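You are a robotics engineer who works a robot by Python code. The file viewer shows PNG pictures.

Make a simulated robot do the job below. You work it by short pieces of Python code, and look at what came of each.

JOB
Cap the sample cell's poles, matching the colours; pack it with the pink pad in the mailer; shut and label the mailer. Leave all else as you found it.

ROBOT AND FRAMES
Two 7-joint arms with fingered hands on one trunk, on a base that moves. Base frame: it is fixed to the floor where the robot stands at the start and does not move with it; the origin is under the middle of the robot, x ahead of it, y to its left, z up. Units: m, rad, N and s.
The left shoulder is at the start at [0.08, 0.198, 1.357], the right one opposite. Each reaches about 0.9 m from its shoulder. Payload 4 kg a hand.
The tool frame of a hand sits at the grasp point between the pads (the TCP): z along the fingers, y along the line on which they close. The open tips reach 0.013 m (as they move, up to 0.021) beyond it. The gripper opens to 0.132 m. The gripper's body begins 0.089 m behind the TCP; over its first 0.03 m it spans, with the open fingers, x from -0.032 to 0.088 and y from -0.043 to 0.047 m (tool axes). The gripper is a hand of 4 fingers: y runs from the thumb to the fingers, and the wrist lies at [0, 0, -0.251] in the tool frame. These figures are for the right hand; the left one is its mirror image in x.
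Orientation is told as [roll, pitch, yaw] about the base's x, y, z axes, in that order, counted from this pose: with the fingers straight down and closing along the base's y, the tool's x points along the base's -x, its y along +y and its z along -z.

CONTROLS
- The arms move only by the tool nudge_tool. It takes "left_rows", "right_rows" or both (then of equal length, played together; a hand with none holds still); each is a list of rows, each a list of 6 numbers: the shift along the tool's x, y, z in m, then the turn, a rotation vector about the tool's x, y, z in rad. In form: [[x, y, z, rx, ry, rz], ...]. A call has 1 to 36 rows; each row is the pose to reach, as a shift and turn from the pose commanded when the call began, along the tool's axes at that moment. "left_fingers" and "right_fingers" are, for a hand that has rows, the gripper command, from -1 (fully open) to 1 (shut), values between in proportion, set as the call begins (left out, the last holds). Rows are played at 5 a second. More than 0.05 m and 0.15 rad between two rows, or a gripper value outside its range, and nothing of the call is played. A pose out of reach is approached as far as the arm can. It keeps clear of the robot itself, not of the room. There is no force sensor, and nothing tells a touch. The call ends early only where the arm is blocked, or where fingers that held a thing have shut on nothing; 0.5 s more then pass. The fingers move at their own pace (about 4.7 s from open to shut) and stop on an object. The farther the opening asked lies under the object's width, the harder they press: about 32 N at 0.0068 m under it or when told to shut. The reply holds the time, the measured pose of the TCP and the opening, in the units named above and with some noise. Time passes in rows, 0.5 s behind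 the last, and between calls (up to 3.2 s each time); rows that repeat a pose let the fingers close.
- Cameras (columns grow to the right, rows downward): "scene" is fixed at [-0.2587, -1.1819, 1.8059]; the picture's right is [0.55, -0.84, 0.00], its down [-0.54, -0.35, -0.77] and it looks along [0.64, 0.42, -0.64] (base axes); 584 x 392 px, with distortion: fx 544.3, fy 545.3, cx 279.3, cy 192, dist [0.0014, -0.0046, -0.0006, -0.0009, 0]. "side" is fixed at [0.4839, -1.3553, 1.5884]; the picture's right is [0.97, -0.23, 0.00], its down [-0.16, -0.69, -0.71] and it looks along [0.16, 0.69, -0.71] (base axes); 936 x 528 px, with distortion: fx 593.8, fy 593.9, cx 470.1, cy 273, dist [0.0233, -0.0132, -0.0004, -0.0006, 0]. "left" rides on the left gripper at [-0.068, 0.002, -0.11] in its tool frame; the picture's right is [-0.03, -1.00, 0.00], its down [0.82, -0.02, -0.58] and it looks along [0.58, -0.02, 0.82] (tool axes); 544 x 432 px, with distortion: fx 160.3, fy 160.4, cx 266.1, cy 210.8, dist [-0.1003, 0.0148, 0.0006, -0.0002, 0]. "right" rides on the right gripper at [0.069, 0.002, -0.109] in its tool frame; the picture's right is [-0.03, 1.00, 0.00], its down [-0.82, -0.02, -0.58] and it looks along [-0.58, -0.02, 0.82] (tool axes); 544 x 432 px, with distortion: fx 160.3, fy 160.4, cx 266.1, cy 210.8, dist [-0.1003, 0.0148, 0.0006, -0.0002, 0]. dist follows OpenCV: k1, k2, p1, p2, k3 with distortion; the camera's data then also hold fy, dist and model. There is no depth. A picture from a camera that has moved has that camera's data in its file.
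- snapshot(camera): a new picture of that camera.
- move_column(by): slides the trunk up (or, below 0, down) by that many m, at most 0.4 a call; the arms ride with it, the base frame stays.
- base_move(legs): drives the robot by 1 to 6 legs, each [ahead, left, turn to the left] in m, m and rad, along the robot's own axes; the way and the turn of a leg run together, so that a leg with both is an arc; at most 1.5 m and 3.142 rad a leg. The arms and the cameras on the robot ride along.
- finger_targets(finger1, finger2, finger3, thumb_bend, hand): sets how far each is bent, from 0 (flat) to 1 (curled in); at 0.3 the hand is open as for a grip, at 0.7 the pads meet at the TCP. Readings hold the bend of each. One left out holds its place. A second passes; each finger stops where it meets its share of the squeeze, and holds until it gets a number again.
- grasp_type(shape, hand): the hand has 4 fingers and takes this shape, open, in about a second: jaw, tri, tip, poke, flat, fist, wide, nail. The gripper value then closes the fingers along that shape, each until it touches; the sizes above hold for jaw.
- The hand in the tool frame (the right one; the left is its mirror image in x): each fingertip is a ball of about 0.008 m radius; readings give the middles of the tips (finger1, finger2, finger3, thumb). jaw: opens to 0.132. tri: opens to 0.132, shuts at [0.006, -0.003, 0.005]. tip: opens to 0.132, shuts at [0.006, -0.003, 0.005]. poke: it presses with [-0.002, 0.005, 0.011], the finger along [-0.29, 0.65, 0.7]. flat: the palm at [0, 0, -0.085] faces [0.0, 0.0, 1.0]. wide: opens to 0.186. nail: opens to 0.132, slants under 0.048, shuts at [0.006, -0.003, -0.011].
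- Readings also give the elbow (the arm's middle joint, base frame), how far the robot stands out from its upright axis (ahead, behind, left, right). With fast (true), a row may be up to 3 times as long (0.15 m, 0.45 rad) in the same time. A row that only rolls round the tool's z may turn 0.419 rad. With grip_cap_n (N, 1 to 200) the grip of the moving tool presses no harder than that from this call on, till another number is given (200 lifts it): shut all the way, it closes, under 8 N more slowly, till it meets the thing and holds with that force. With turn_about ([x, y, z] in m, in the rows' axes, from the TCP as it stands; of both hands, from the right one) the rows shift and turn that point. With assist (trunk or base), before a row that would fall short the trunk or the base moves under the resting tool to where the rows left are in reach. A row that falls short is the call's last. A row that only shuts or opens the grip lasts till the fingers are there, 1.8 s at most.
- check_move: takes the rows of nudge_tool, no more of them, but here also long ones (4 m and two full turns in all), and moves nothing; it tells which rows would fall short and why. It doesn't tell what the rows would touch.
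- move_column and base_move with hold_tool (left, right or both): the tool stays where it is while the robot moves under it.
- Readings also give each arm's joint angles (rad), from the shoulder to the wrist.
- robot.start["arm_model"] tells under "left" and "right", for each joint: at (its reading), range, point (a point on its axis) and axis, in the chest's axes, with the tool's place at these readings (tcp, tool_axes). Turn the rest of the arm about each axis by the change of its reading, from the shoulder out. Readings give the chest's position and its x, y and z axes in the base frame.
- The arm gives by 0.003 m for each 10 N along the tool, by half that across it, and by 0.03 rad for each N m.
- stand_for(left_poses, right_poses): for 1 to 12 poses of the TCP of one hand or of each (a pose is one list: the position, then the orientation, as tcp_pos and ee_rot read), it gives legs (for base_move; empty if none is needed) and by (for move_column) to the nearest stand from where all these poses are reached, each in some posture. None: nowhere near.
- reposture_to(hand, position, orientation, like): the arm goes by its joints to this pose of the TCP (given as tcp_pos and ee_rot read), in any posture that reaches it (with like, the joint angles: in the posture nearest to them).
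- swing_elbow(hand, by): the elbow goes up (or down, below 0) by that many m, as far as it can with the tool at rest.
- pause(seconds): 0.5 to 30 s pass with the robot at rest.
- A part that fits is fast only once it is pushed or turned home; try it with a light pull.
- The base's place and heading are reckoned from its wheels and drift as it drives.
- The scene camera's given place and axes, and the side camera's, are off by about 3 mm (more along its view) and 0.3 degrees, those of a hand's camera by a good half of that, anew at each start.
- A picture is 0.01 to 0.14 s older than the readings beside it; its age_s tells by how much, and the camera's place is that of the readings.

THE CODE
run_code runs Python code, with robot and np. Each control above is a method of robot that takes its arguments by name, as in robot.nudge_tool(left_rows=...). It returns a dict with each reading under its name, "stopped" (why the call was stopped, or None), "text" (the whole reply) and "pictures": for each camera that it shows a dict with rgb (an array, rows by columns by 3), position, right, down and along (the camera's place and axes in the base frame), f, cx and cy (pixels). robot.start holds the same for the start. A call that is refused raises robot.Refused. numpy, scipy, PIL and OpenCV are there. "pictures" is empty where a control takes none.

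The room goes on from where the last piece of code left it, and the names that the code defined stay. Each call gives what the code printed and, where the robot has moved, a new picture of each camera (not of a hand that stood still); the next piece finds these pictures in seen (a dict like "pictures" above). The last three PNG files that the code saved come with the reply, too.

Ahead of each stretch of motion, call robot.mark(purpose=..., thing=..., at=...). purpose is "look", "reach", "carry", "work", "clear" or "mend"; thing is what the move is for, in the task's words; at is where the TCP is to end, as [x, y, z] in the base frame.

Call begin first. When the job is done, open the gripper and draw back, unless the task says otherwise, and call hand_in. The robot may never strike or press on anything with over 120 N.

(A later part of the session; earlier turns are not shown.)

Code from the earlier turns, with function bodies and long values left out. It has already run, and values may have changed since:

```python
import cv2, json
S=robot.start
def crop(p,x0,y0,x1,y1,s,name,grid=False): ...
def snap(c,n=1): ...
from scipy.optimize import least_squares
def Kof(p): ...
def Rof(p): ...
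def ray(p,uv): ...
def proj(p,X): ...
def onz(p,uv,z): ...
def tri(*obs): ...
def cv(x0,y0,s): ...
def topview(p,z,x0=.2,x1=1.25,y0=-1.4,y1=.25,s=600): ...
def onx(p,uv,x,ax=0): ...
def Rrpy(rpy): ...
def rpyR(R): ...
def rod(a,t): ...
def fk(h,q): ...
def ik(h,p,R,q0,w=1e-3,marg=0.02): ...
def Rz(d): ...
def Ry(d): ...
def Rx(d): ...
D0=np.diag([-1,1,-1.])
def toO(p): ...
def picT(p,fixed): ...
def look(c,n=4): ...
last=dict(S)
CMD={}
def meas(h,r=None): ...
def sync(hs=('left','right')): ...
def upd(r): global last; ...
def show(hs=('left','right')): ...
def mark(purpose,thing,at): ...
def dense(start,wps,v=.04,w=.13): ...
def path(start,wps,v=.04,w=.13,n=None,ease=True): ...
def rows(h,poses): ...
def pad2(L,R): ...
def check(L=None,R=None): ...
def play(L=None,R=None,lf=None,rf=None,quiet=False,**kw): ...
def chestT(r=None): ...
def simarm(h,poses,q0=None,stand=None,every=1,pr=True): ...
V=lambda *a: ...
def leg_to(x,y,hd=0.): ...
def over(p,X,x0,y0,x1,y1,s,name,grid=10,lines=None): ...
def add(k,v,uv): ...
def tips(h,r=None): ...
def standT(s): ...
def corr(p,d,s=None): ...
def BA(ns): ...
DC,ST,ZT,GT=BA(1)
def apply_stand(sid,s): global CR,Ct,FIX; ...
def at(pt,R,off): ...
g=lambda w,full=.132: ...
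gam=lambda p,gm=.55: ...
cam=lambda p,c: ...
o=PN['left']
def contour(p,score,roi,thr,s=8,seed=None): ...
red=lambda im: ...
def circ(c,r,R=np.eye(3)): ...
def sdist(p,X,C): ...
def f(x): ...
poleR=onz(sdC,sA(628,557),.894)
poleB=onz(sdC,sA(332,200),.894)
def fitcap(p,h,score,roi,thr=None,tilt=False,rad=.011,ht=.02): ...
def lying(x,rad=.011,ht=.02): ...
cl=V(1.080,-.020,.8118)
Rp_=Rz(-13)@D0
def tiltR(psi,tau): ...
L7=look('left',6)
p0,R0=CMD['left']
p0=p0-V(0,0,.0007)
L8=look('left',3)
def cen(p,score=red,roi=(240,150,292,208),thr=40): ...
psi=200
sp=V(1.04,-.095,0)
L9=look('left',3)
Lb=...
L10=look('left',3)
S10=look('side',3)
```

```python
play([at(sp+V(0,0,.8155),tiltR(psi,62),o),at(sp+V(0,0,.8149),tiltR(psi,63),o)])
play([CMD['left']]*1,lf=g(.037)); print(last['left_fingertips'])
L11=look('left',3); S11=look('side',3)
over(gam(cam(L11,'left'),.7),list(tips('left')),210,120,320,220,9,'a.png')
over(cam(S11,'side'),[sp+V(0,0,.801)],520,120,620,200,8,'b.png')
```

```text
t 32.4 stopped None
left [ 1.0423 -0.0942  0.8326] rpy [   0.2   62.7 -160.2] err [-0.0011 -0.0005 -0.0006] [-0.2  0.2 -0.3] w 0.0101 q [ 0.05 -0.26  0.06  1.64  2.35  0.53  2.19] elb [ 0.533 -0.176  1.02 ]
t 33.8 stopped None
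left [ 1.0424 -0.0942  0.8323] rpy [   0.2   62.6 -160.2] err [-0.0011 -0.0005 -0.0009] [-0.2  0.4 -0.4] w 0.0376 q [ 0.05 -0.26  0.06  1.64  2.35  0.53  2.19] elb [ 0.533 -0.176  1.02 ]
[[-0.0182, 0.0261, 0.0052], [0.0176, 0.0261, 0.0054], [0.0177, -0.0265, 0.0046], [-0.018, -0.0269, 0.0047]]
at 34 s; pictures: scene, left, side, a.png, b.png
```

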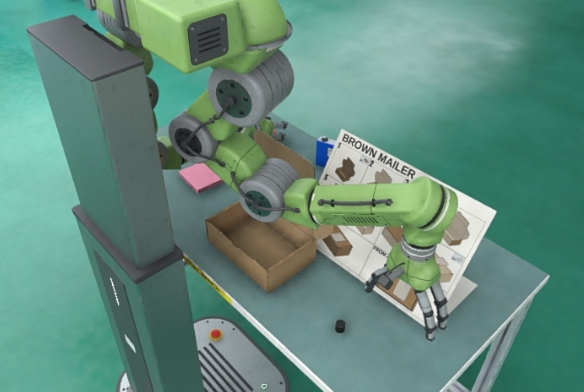

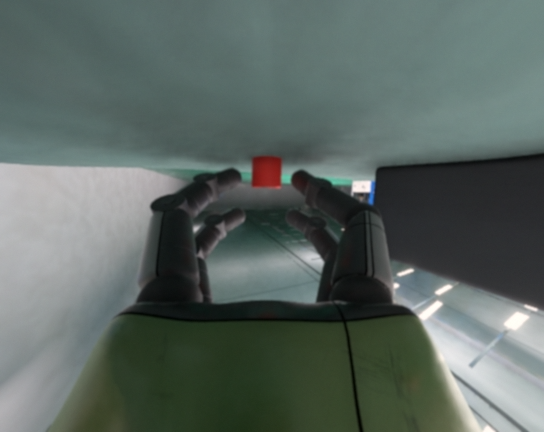

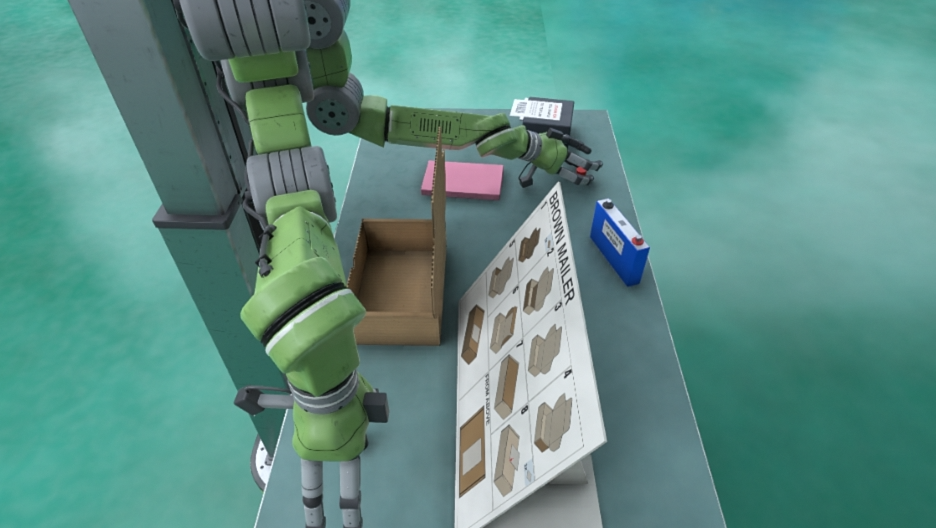

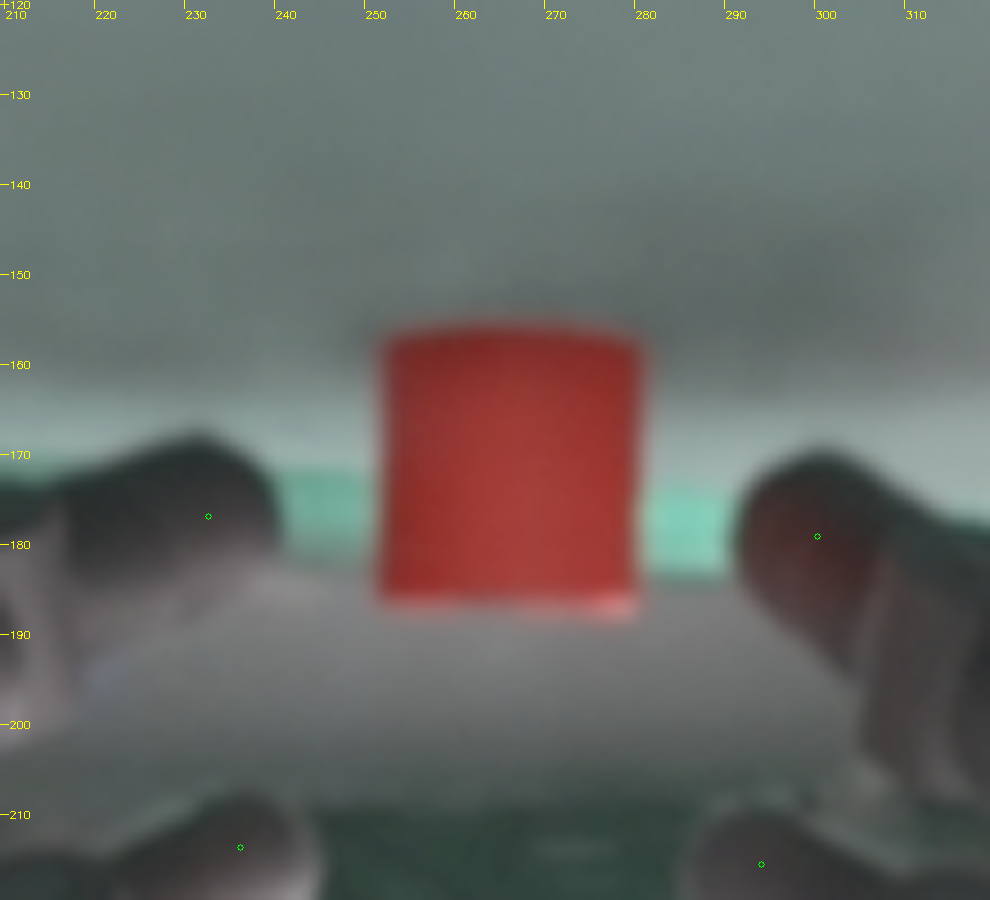

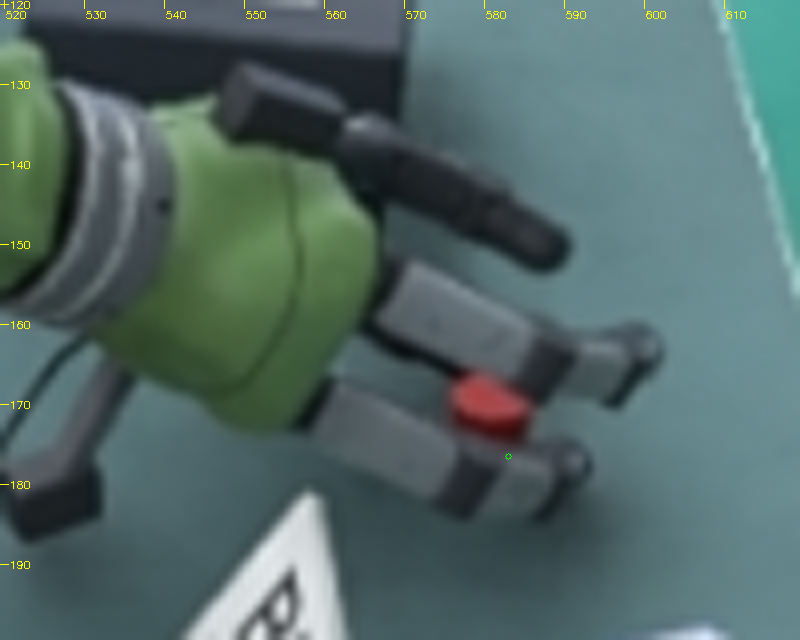

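```python
def upright(x,rad=.011,ht=.02): return np.vstack([circ(x[:3],rad),circ(np.array(x[:3])-V(0,0,ht),rad)])
p=cam(L11,'left'); C=contour(p,red,(240,145,292,198),None)[::4]
s=least_squares(lambda x:sdist(p,upright(x,.0111,x[3]),C),[1.034,-.097,.821,.02],x_scale=.001,jac='3-point'); print(s.x,np.std(s.fun)); C11=C;p11=p
print(onz(cam(S11,'side'),cv(520,120,8)(491,404),s.x[2]))
cu=V(1.0338,-.0978,.8135)
Lb=path(CMD['left'],[at(cu+V(0.002,0,.003),tiltR(198,40),o),at(cu,tiltR(180,0),o)],v=.02,w=.14)
mark('reach','red cap',Lb[-1][0])
play(Lb)
L12=look('left',6); S12=look('side',3)
p=cam(L12,'left'); C=contour(p,red,(240,148,292,206),None)[::4]
s=least_squares(lambda x:np.r_[sdist(p,upright(x,x[4],x[3]),C),sdist(p11,upright(x,x[4],x[3]),C11)],[1.034,-.097,.821,.02,.011],x_scale=.001,jac='3-point'); print(s.x,np.std(s.fun))
P_,R_=meas('left'); print('pinch',P_+R_@o)
over(gam(p,.7),list(tips('left'))+[V(*s.x[:2],.8135)],210,140,320,240,9,'a.png',lines=[upright(s.x)[:48],upright(s.x)[48:]])
over(cam(S12,'side'),list(tips('left')),540,130,620,200,10,'b.png')
```

```text
[ 1.0407 -0.0946  0.8215  0.0224] 0.2655000067834182
[ 1.032  -0.0993  0.8215]
t 36.4 stopped None
left [ 1.0515 -0.0968  0.8182] rpy [ -0.2  -0.1 180. ] err [-0.0003  0.001  -0.0003] [ 0.2  0.1 -0. ] w 0.0373 q [0.18 0.3  0.33 1.04 2.46 2.04 0.72] elb [ 0.746 -0.145  1.08 ]
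[ 1.0312 -0.0977  0.8215  0.0207  0.0106] 0.5883973786296464
pinch [ 1.0335 -0.0968  0.8132]
at 36 s; pictures: scene, left, side, a.png, b.png
```

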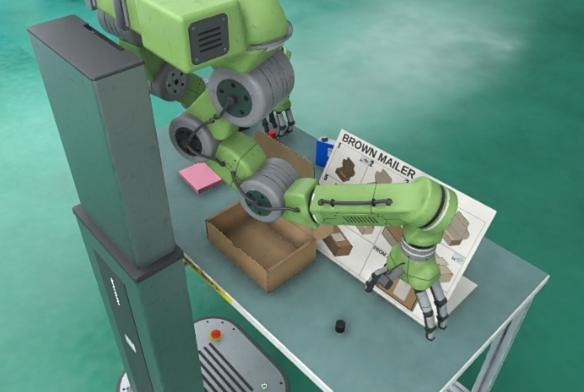

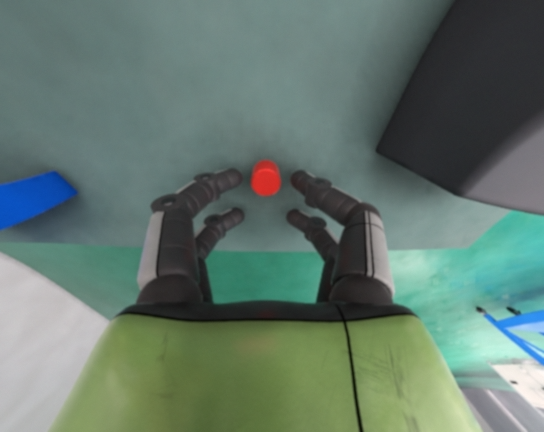

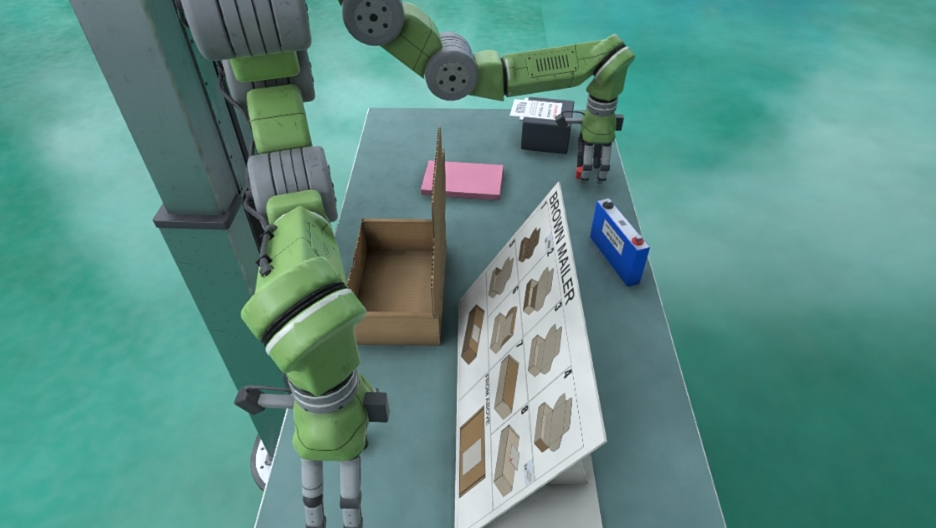

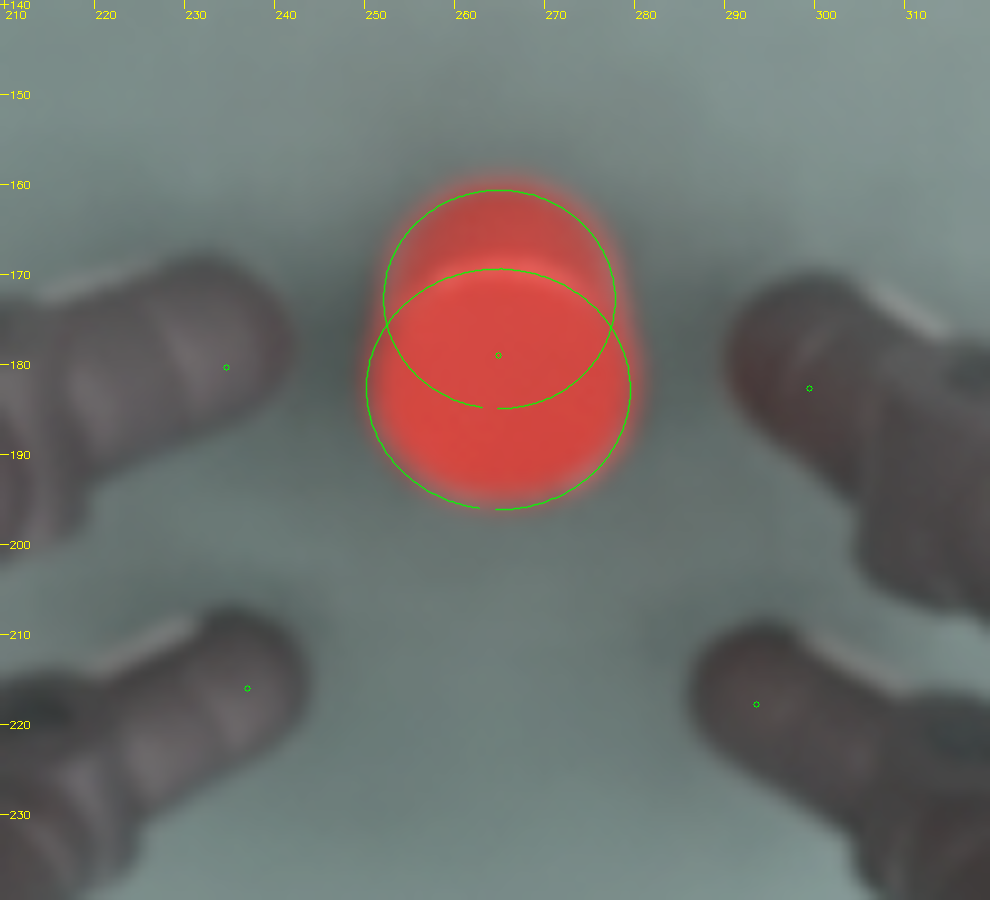

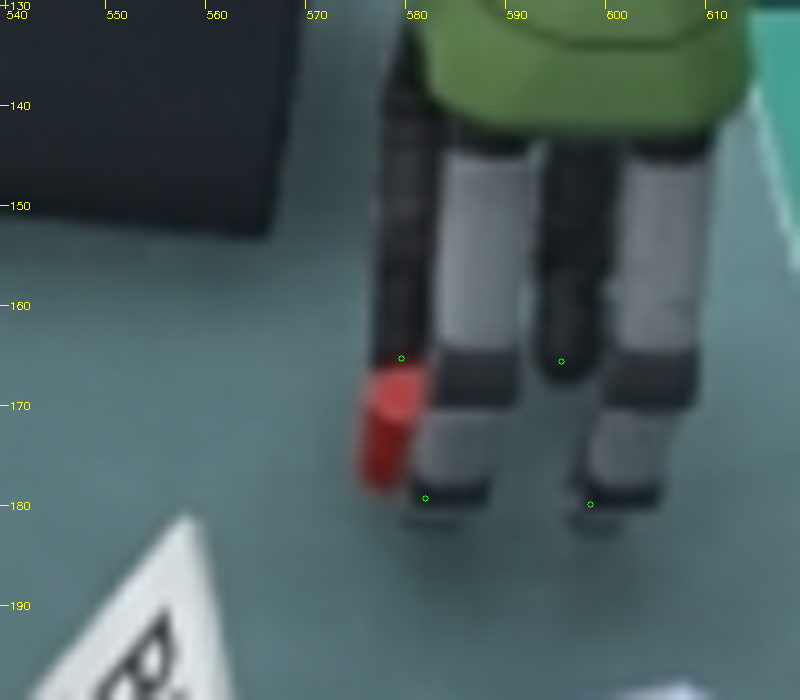

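```python
P_,R_=meas('left')
for i in range(3):
    q=picT(robot.snapshot(camera='left')['pictures']['left'],0)
    print(R_.T@(q['position']-P_),(R_.T@Rof(q)).T.ravel())
q=picT(last['pictures']['left'],0) if last['pictures'] else None
if q: print('with reading',R_.T@(q['position']-P_),(R_.T@Rof(q)).T.ravel())
for h in('left','right'):
    q=S['pictures'][h]; R0_=Rrpy(S[h+'_ee_rot']); print('start',R0_.T@(q['position']-S[h+'_tcp_pos']),(R0_.T@Rof(q)).T.ravel())
print(DC)
```

```text
[-0.0702  0.0016 -0.1113] [-0.0237 -0.9997  0.0023  0.8162 -0.0207 -0.5774  0.5773 -0.0118  0.8165]
[-0.0702  0.0016 -0.1113] [-0.0237 -0.9997  0.0023  0.8162 -0.0207 -0.5774  0.5773 -0.0118  0.8165]
[-0.0702  0.0016 -0.1113] [-0.0237 -0.9997  0.0023  0.8162 -0.0207 -0.5774  0.5773 -0.0118  0.8165]
start [-0.0682  0.0004 -0.1103] [-0.0263 -0.9997  0.0001  0.8165 -0.0215 -0.5769  0.5767 -0.015   0.8168]
start [ 0.0695  0.0034 -0.1093] [-0.0248  0.9997 -0.     -0.8154 -0.0203 -0.5785 -0.5783 -0.0143  0.8157]
{'side': array([-0.0008,  0.0006, -0.0036,  0.0006,  0.0017, -0.0031]), 'scene': array([ 0.0002, -0.001 , -0.0002,  0.0013,  0.0031, -0.0006]), 'left': array([ 0.0004, -0.001 , -0.0029,  0.0002,  0.0024, -0.0015]), 'right': array([ 0.0013, -0.0003,  0.001 , -0.0014,  0.0003, -0.002 ])}
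at 36 s; pictures: none, as the robot has not moved
```

```python
EXT={'left':(V(-.068,.0017,-.1105),np.array([[-.025,-.9997,.001],[.8164,-.021,-.5771],[.577,-.0134,.8166]]).T),
     'right':(V(.069,.002,-.109),np.array([[-.0248,.9997,0],[-.8154,-.0203,-.5785],[-.5783,-.0143,.8157]]).T)}
def handcam(p,h,pose=None):
    P_,R_=pose or meas(h); q=dict(p); q['position']=P_+R_@EXT[h][0]; q['right'],q['down'],q['along']=(R_@EXT[h][1]).T; return q
p0,R0=CMD['left']
play([(p0+V(-.0003,0,0),R0)]*3,lf=1,grip_cap_n=6); print(last['left_fingertips'])
L13=look('left',3); print(cen(L12),cen(L13))
ft=np.array(last['left_fingertips']); assert .030<ft[0,1]-ft[3,1]<.037
Rk=Rz(160)@D0
Lp=[(p0+V(0,0,z),R0) for z in(.004,.012)]
Lp+=path(Lp[-1],[at((1.04,-.14,.88),Rz(178)@D0,o),at((1.055,-.25,.945),Rz(170)@D0,o),at((poleR[0],poleR[1],.958),Rk,o)],v=.028)
check(Lp+[at((poleR[0],poleR[1],.90),Rk,o)])
mark('carry','red cap',Lp[-1][0])
play(Lp); print(last['left_fingertips'])
L14=look('left',8);S14=look('side',6)
over(handcam(L14,'left'),[poleR,poleB],200,80,400,220,6,'a.png')
crop(L14,235,130,300,200,14,'b.png',10)
over(cam(S14,'side'),list(tips('left'))+[poleR,poleB],590,170,680,260,10,'c.png')
```

```text
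t 38.9 stopped None
left [ 1.0512 -0.0971  0.8177] rpy [ -0.2   0.1 180. ] err [-0.0003  0.0007 -0.0008] [ 0.2 -0.1 -0. ] w 0.0114 q [0.18 0.29 0.33 1.04 2.46 2.03 0.73] elb [ 0.746 -0.145  1.08 ]
[[-0.0185, 0.0169, 0.0052], [0.0177, 0.0044, 0.0051], [0.0175, -0.008, 0.0052], [-0.018, -0.017, 0.0051]]
(265.41, 178.2, 890) (265.58, 179.35, 917)
19 rows: every row is in reach
left fingertips at the last pose, as now bent (base frame): [[0.941, -0.678, 0.9], [0.978, -0.688, 0.9], [0.984, -0.678, 0.9], [0.96, -0.65, 0.9]]
t 43.1 stopped None
left [ 1.1024 -0.4162  0.9635] rpy [  0.1   0.  160. ] err [-0.0011  0.0006  0.0005] [-0.1  0.  -0. ] w 0.0113 q [-0.41  0.72  0.3   0.8   2.3   2.3   0.81] elb [ 0.823 -0.289  1.171]
[[-0.0185, 0.0169, 0.0052], [0.0177, 0.0044, 0.0051], [0.0175, -0.008, 0.0052], [-0.018, -0.017, 0.0051]]
at 43 s; pictures: scene, left, side, a.png, b.png, c.png
```

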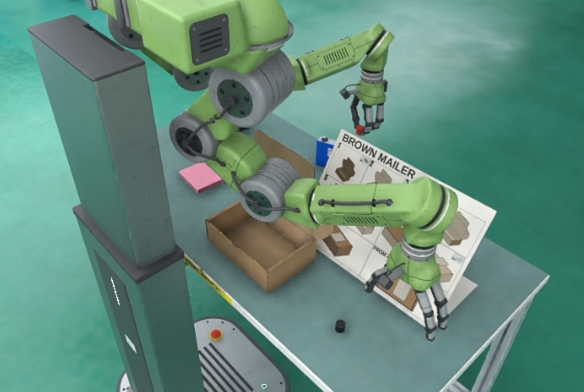

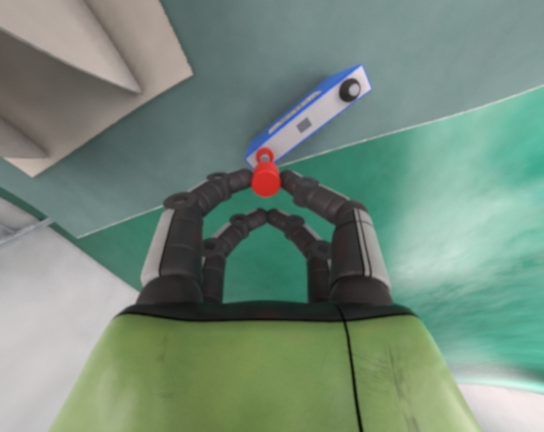

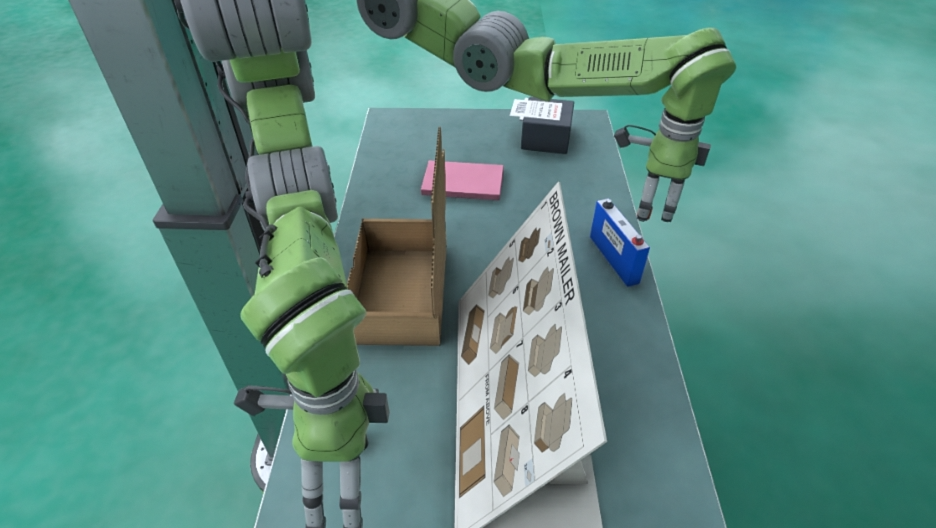

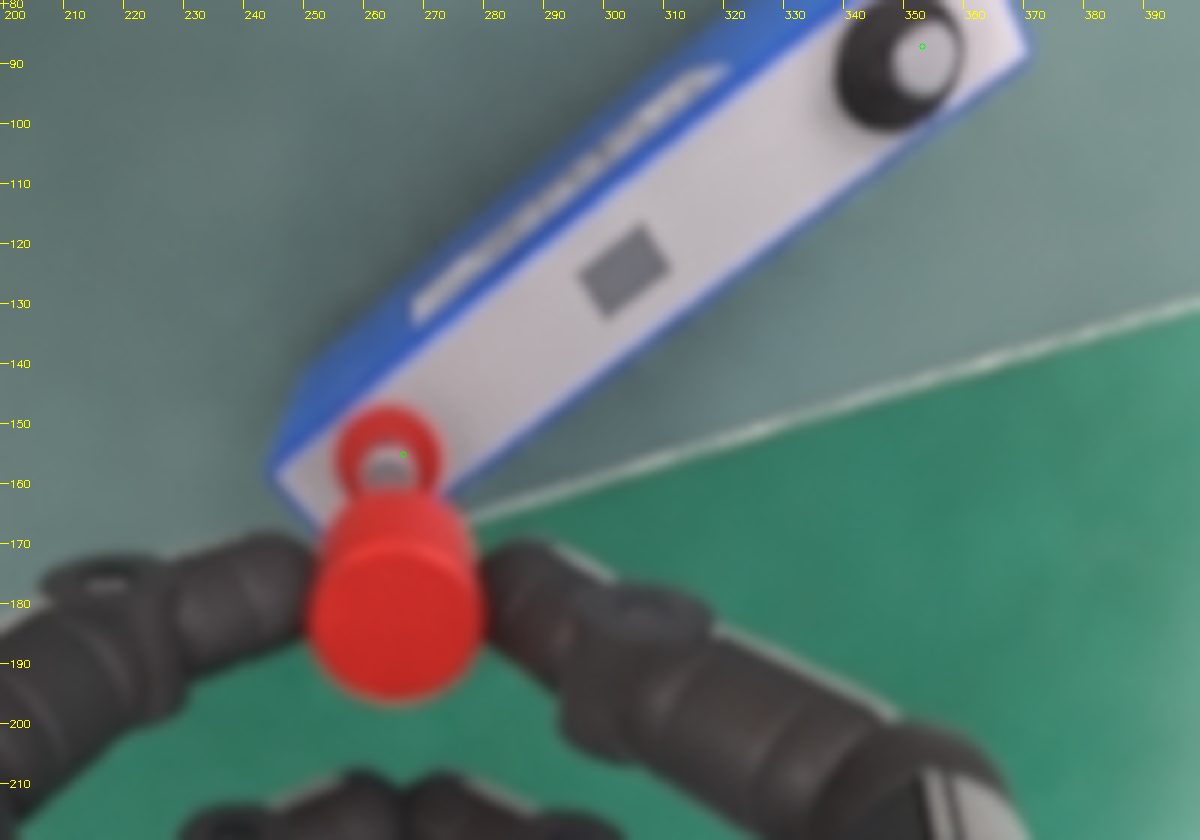

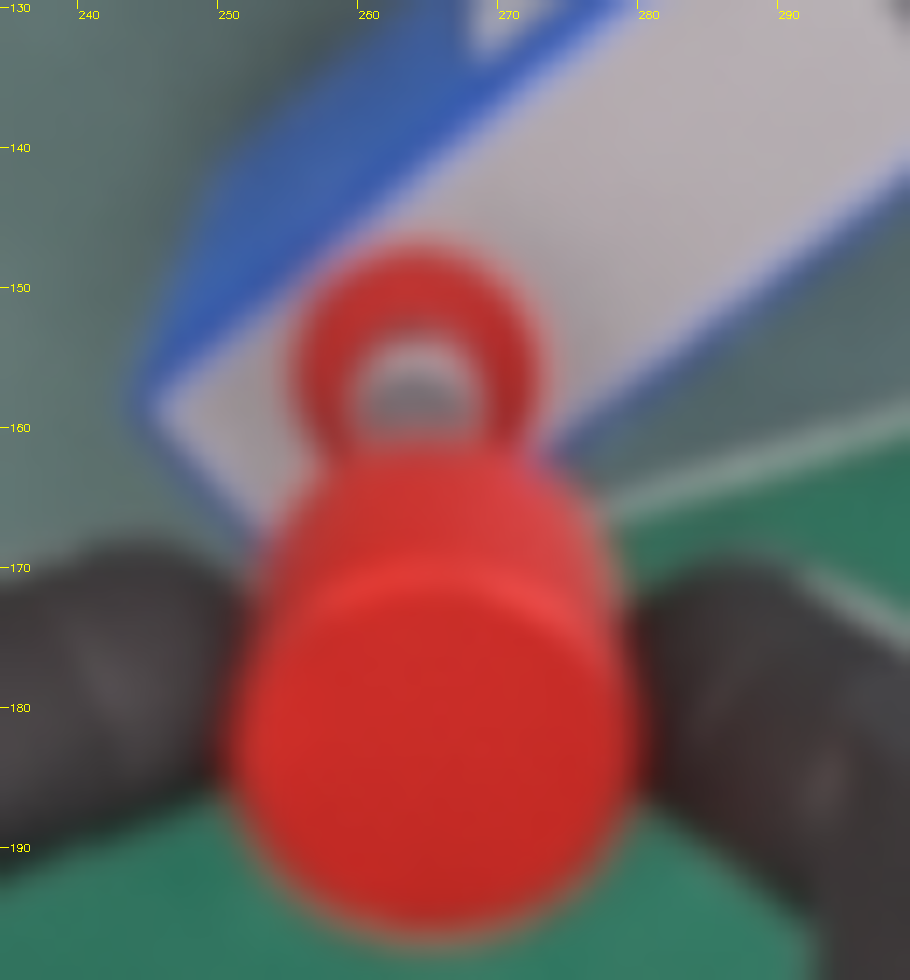

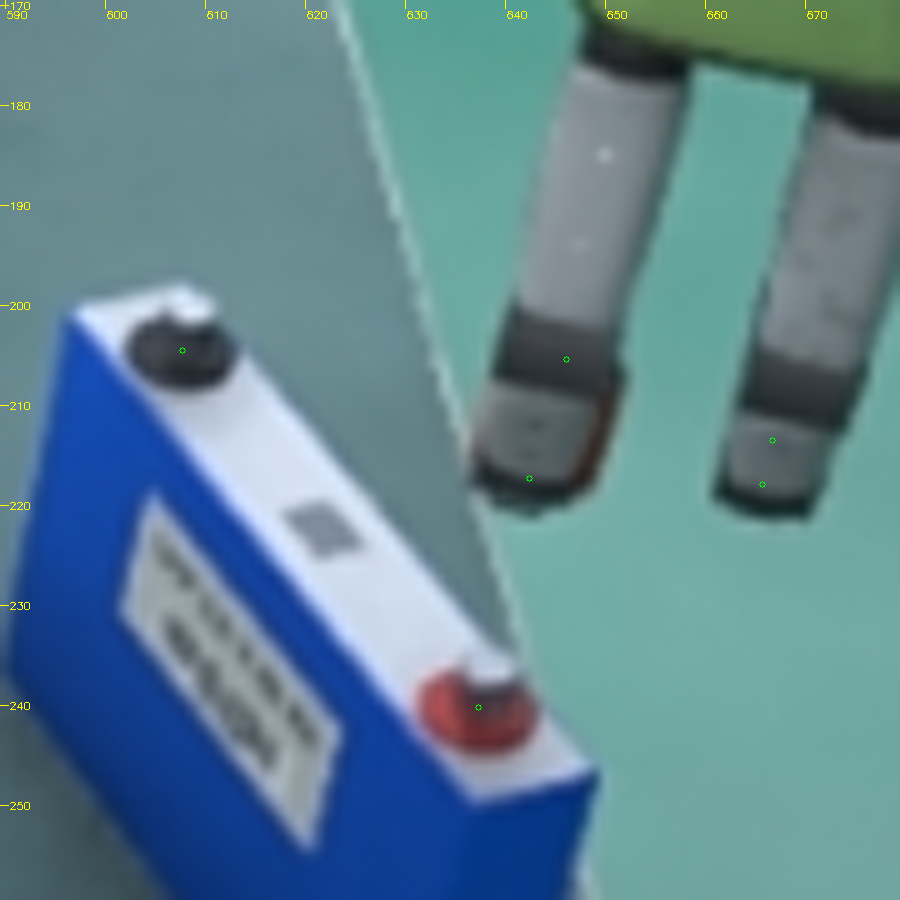

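```python
pose=CMD['left']; p=handcam(L14,'left',pose); b=cv(235,130,14); a=cv(200,80,6); P_,R_=pose
tool=lambda X:R_.T@(X-P_)
for zp in (.900,.903,.906): print(zp,'pole top',tool(onz(p,b(416,398),zp)),'ring',tool(onz(p,b(416,372),zp-.009)),'black top',onz(p,a(924,58),zp),np.linalg.norm(onz(p,a(924,58),zp)-onz(p,b(416,398),zp)))
print('cap top',tool(onz(p,b(433,754),P_[2]+.003)),'width',np.linalg.norm(onz(p,b(221,752),P_[2]+.003)-onz(p,b(645,756),P_[2]+.003)))
print('cap bottom near edge',tool(onz(p,b(432,440),P_[2]-.017)),'top far edge',tool(onz(p,b(432,948),P_[2]+.003)),'top near',tool(onz(p,b(432,562),P_[2]+.003)))
blue=lambda im:im[...,2]-im[...,0]
crop(L14,320,55,385,115,14,'a.png',10)
print('corner FR',onz(p,b(143,407),.892))
```

```text
0.9 pole top [-0.0156  0.0026  0.063 ] ring [-0.015   0.0027  0.072 ] black top [ 1.0512 -0.3149  0.9   ] 0.10560985124931996
0.903 pole top [-0.0165  0.0026  0.06  ] ring [-0.0158  0.0027  0.069 ] black top [ 1.051  -0.3163  0.903 ] 0.10378374431129131
0.906 pole top [-0.0174  0.0026  0.057 ] ring [-0.0167  0.0027  0.066 ] black top [ 1.0508 -0.3177  0.906 ] 0.10195763737326276
cap top [-0.0167  0.001  -0.003 ] width 0.022268291458978805
cap bottom near edge [-0.027   0.0014  0.017 ] top far edge [-0.0049  0.0008 -0.003 ] top near [-0.0272  0.0013 -0.003 ]
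corner FR [ 1.0838 -0.4361  0.892 ]
at 43 s; pictures: a.png
```

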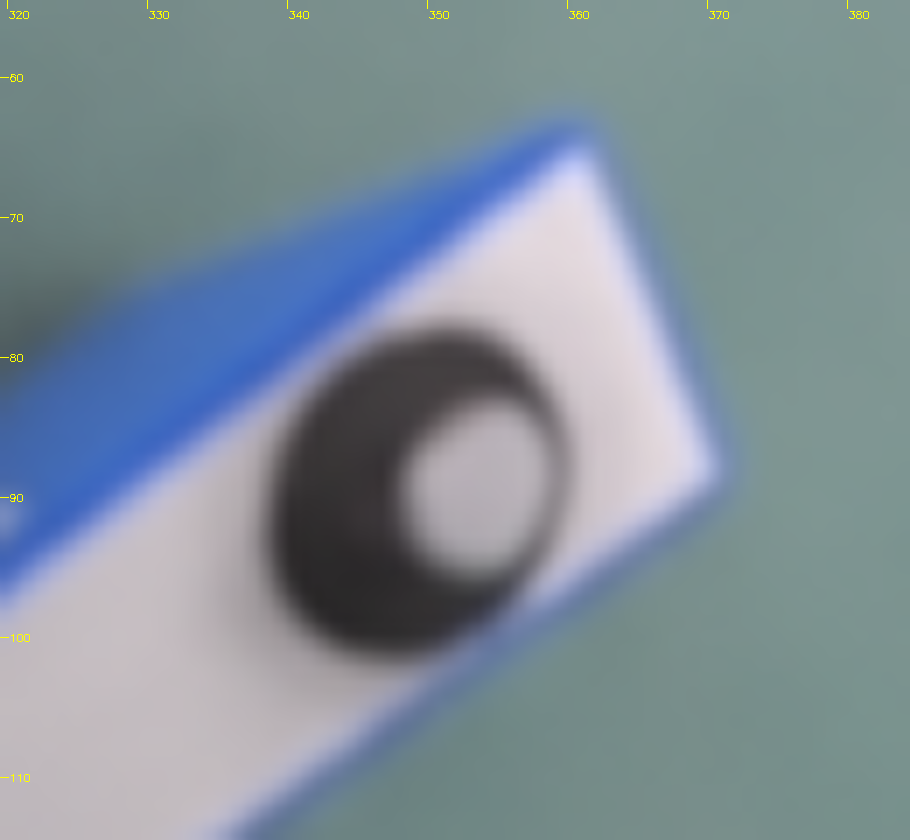

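```python
pk=P_+R_@V(.0003,.0013,0)
Z=lambda z:(V(pk[0],pk[1],z),R_)
mark('work','red cap',Z(.909)[0])
play([Z(z) for z in(.955,.942,.930,.923,.920,.918,.916,.914,.912)]); print(last['left_fingertips'])
L15=look('left',4);S15=look('side',4)
crop(L15,235,140,300,210,14,'a.png',10)
over(cam(S15,'side'),list(tips('left'))+[poleR,poleB],590,180,680,270,10,'b.png')
```

```text
t 45.1 stopped None
left [ 1.1032 -0.419   0.9124] rpy [  0.1   0.  160. ] err [-0.0001 -0.0009  0.0004] [-0.1  0.  -0. ] w 0.0113 q [-0.41  0.77  0.16  0.76  2.44  2.08  0.94] elb [ 0.823 -0.288  1.162]
[[-0.0185, 0.0169, 0.0052], [0.0177, 0.0044, 0.0051], [0.0175, -0.008, 0.0052], [-0.0183, -0.0156, 0.0048]]
at 45 s; pictures: scene, left, side, a.png, b.png
```

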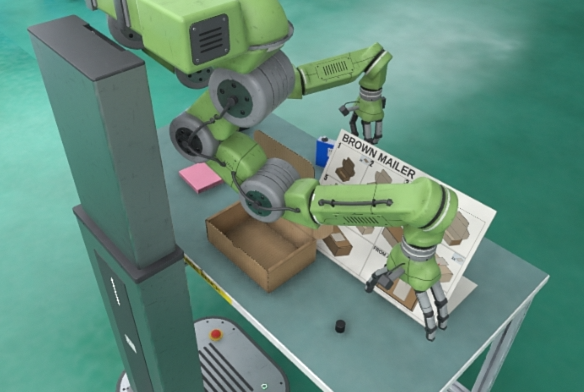

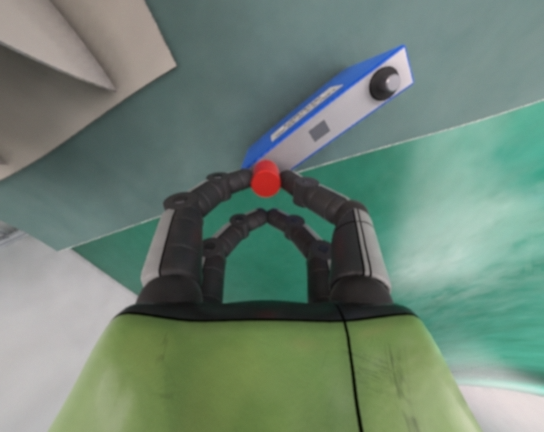

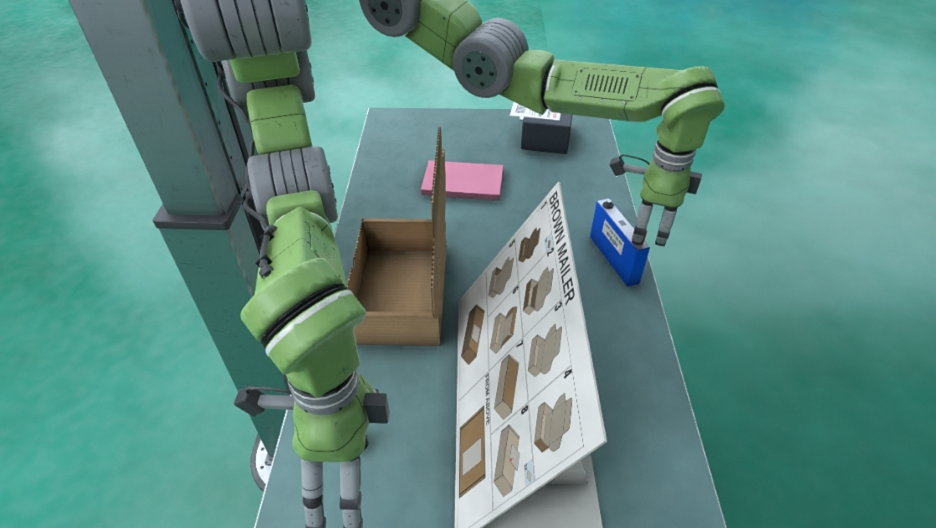

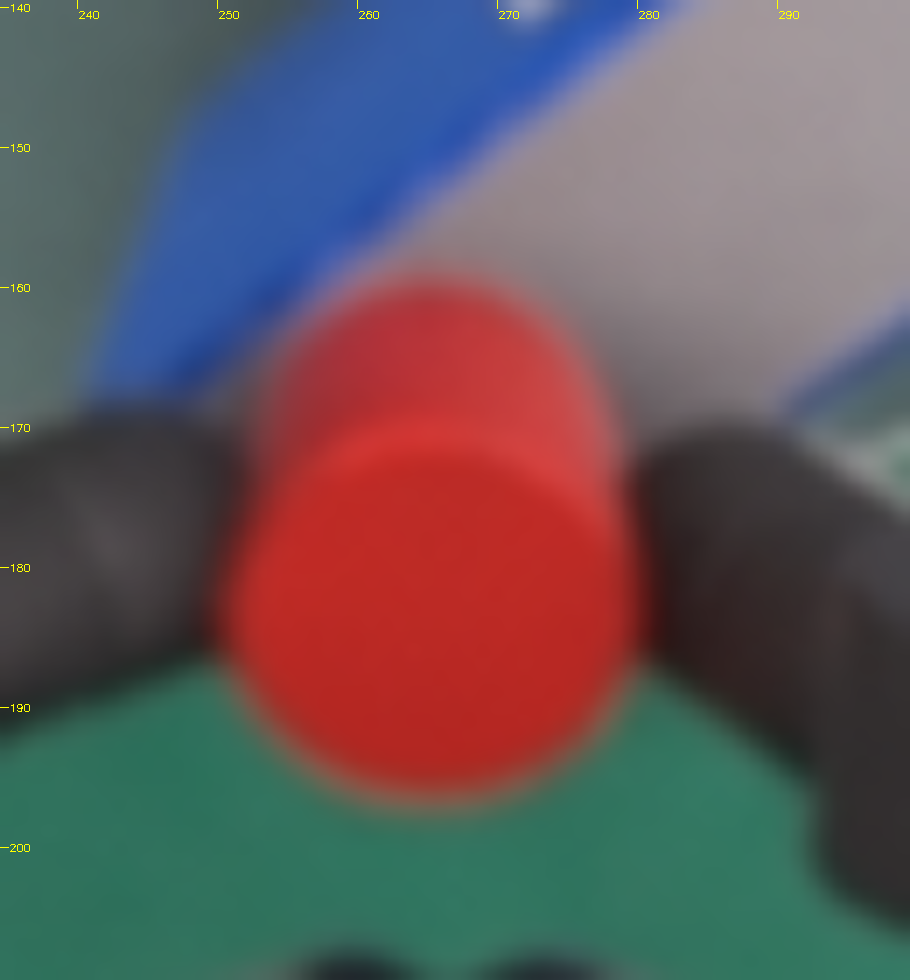

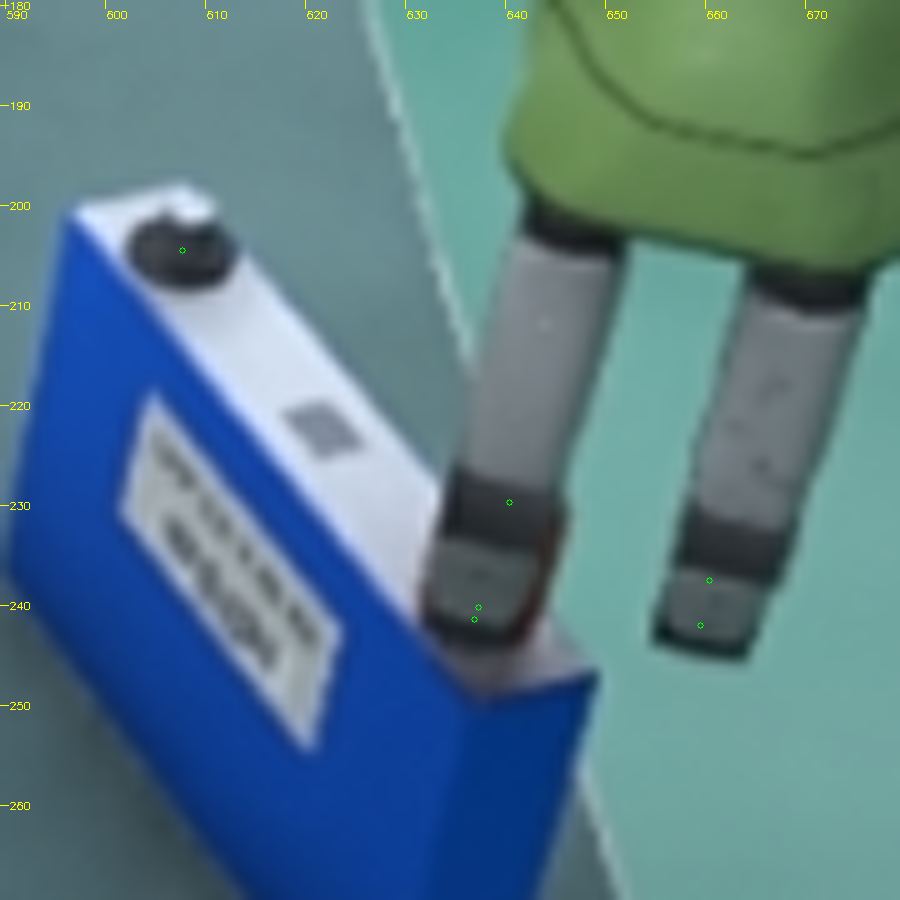

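```python
p14=handcam(L14,'left',(V(1.1024,-.4162,.9635),R_)); p15=handcam(L15,'left')
lum=lambda im:im.mean(2)
def blob(p,uv,rad,sign=1,thr=None):
    x0,y0=int(uv[0]-rad),int(uv[1]-rad); s=8
    im=cv2.resize(p['rgb'][y0:y0+2*rad,x0:x0+2*rad].astype(np.float32),None,fx=s,fy=s,interpolation=cv2.INTER_CUBIC).mean(2)
    n,lab=cv2.connectedComponents((sign*im>sign*thr).astype(np.uint8)); k=lab[int((uv[1]-y0+.5)*s),int((uv[0]-x0+.5)*s)]
    yy,xx=np.nonzero(lab==k); return ((xx.mean()+.5)/s-.5+x0,(yy.mean()+.5)/s-.5+y0),len(xx)/s/s
crop(L15,355,40,425,110,14,'a.png',10)
u14=blob(L14,(353.5,89.3),12,1,135);u15=blob(L15,(391,84),14,1,130);print(u14,u15)
print(tri((p14,u14[0]),(p15,u15[0])), tri((L14,u14[0]),(L15,u15[0])))
```

```text
((np.float64(356.79802921719954), np.float64(86.34522387602597)), 255.09375) ((np.float64(396.89559075683866), np.float64(83.61298747906531)), 391.84375)
(array([ 1.0501, -0.3112,  0.9002]), [array([-0.2,  1.8]), array([ 0.6, -2.6])]) (array([ 1.0482, -0.3166,  0.91  ]), [array([-0.3,  3. ]), array([ 0.9, -4.5])])
at 45 s; pictures: a.png
```

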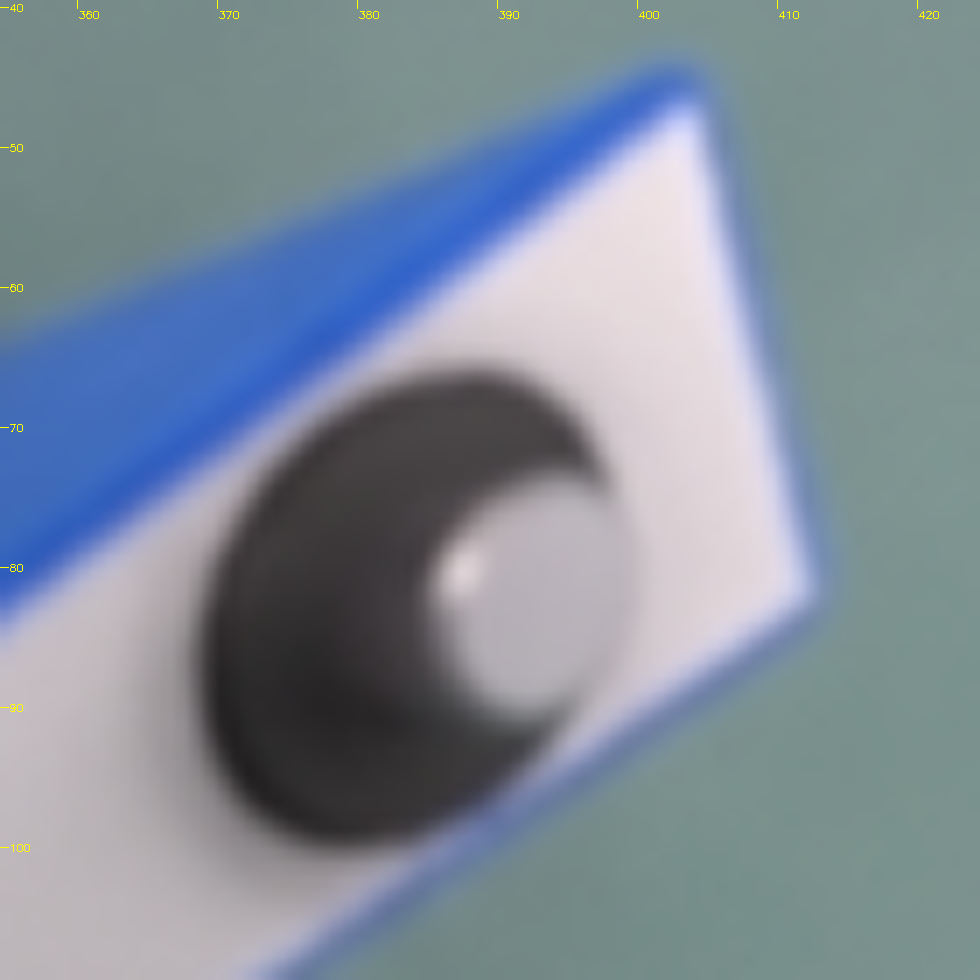

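```python
a=cv(320,55,14); b=cv(355,40,14)
for n,u,v in [('pole',(479,487),(538,594)),('cornerF',(583,145),(693,97)),('cornerB',(722,473),(822,597)),('ring',(418,492),(412,607))]:
    print(n,tri((p14,a(*u)),(p15,b(*v))))
X=tri((p14,a(479,487)),(p15,b(538,594)))[0]
for z in(.890,.892,.894): print(z,onz(p15,b(412,607),z))
over(p15,None,355,40,425,110,14,'a.png',lines=[circ(X,.005),circ(V(X[0],X[1],.893),.011),circ(V(X[0],X[1],.891),.011)])
```

```text
pole (array([ 1.0502, -0.3133,  0.8987]), [array([-0. , -0.3]), array([-0. ,  0.4])])
cornerF (array([ 1.0325, -0.2993,  0.8877]), [array([-0. , -0.2]), array([-0. ,  0.4])])
cornerB (array([ 1.0548, -0.2911,  0.8884]), [array([-0.,  0.]), array([ 0. , -0.1])])
ring (array([ 1.0502, -0.3125,  0.8877]), [array([-0. , -0.3]), array([-0. ,  0.4])])
0.89 [ 1.0497 -0.314   0.89  ]
0.892 [ 1.0496 -0.3152  0.892 ]
0.894 [ 1.0494 -0.3165  0.894 ]
at 45 s; pictures: a.png
```

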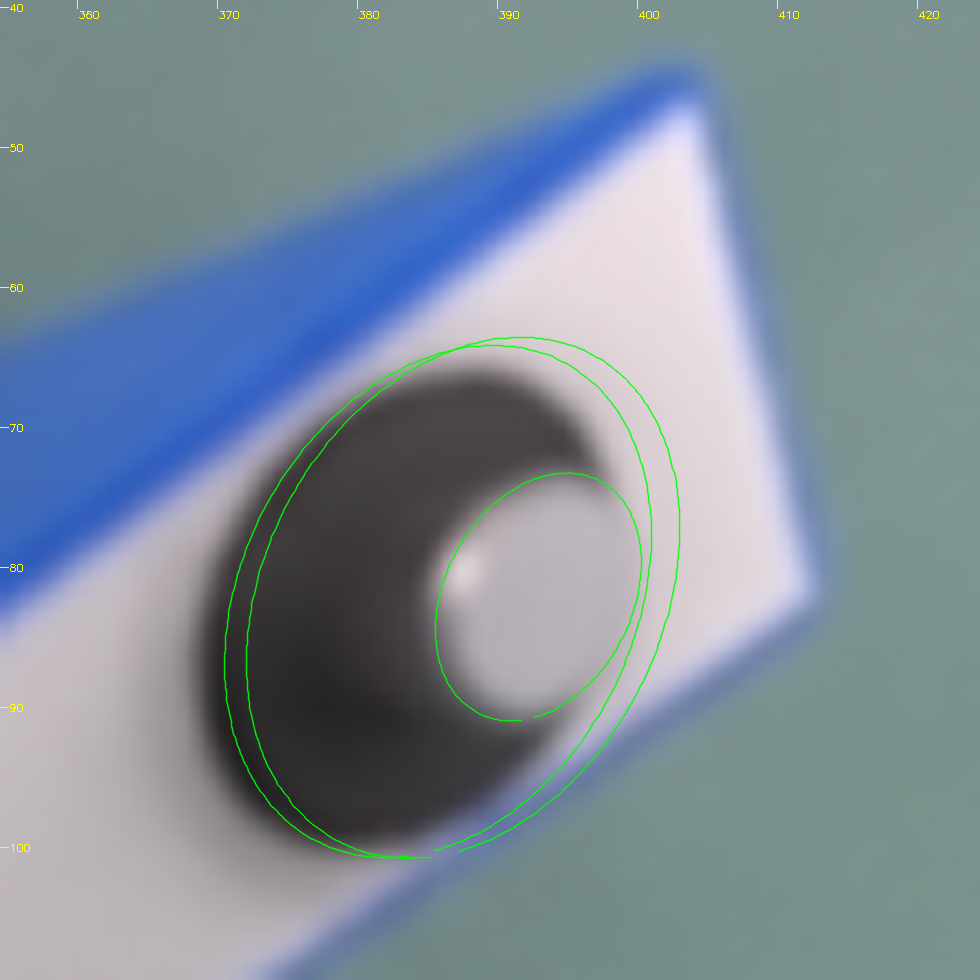

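```python
play([Z(z) for z in(.912,.911,.9095,.908,.9065,.905)],grip_cap_n=16); print(last['left_fingertips'])
L16=look('left',4);S16=look('side',4)
crop(L16,235,140,300,210,14,'a.png',10)
over(cam(S16,'side'),list(tips('left'))+[poleR,poleB],590,180,680,270,10,'b.png')
```

```text
t 46.4 stopped None
left [ 1.1031 -0.4183  0.9097] rpy [  0.1   0.  160. ] err [-0.0003 -0.0002  0.0047] [-0.1  0.  -0. ] w 0.0121 q [-0.41  0.78  0.15  0.75  2.45  2.06  0.95] elb [ 0.821 -0.29   1.165]
[[-0.018, 0.0157, 0.0051], [0.0178, 0.0037, 0.0037], [0.0176, -0.0064, 0.0041], [-0.0185, -0.0145, 0.0043]]
at 46 s; pictures: scene, side, a.png, b.png
```

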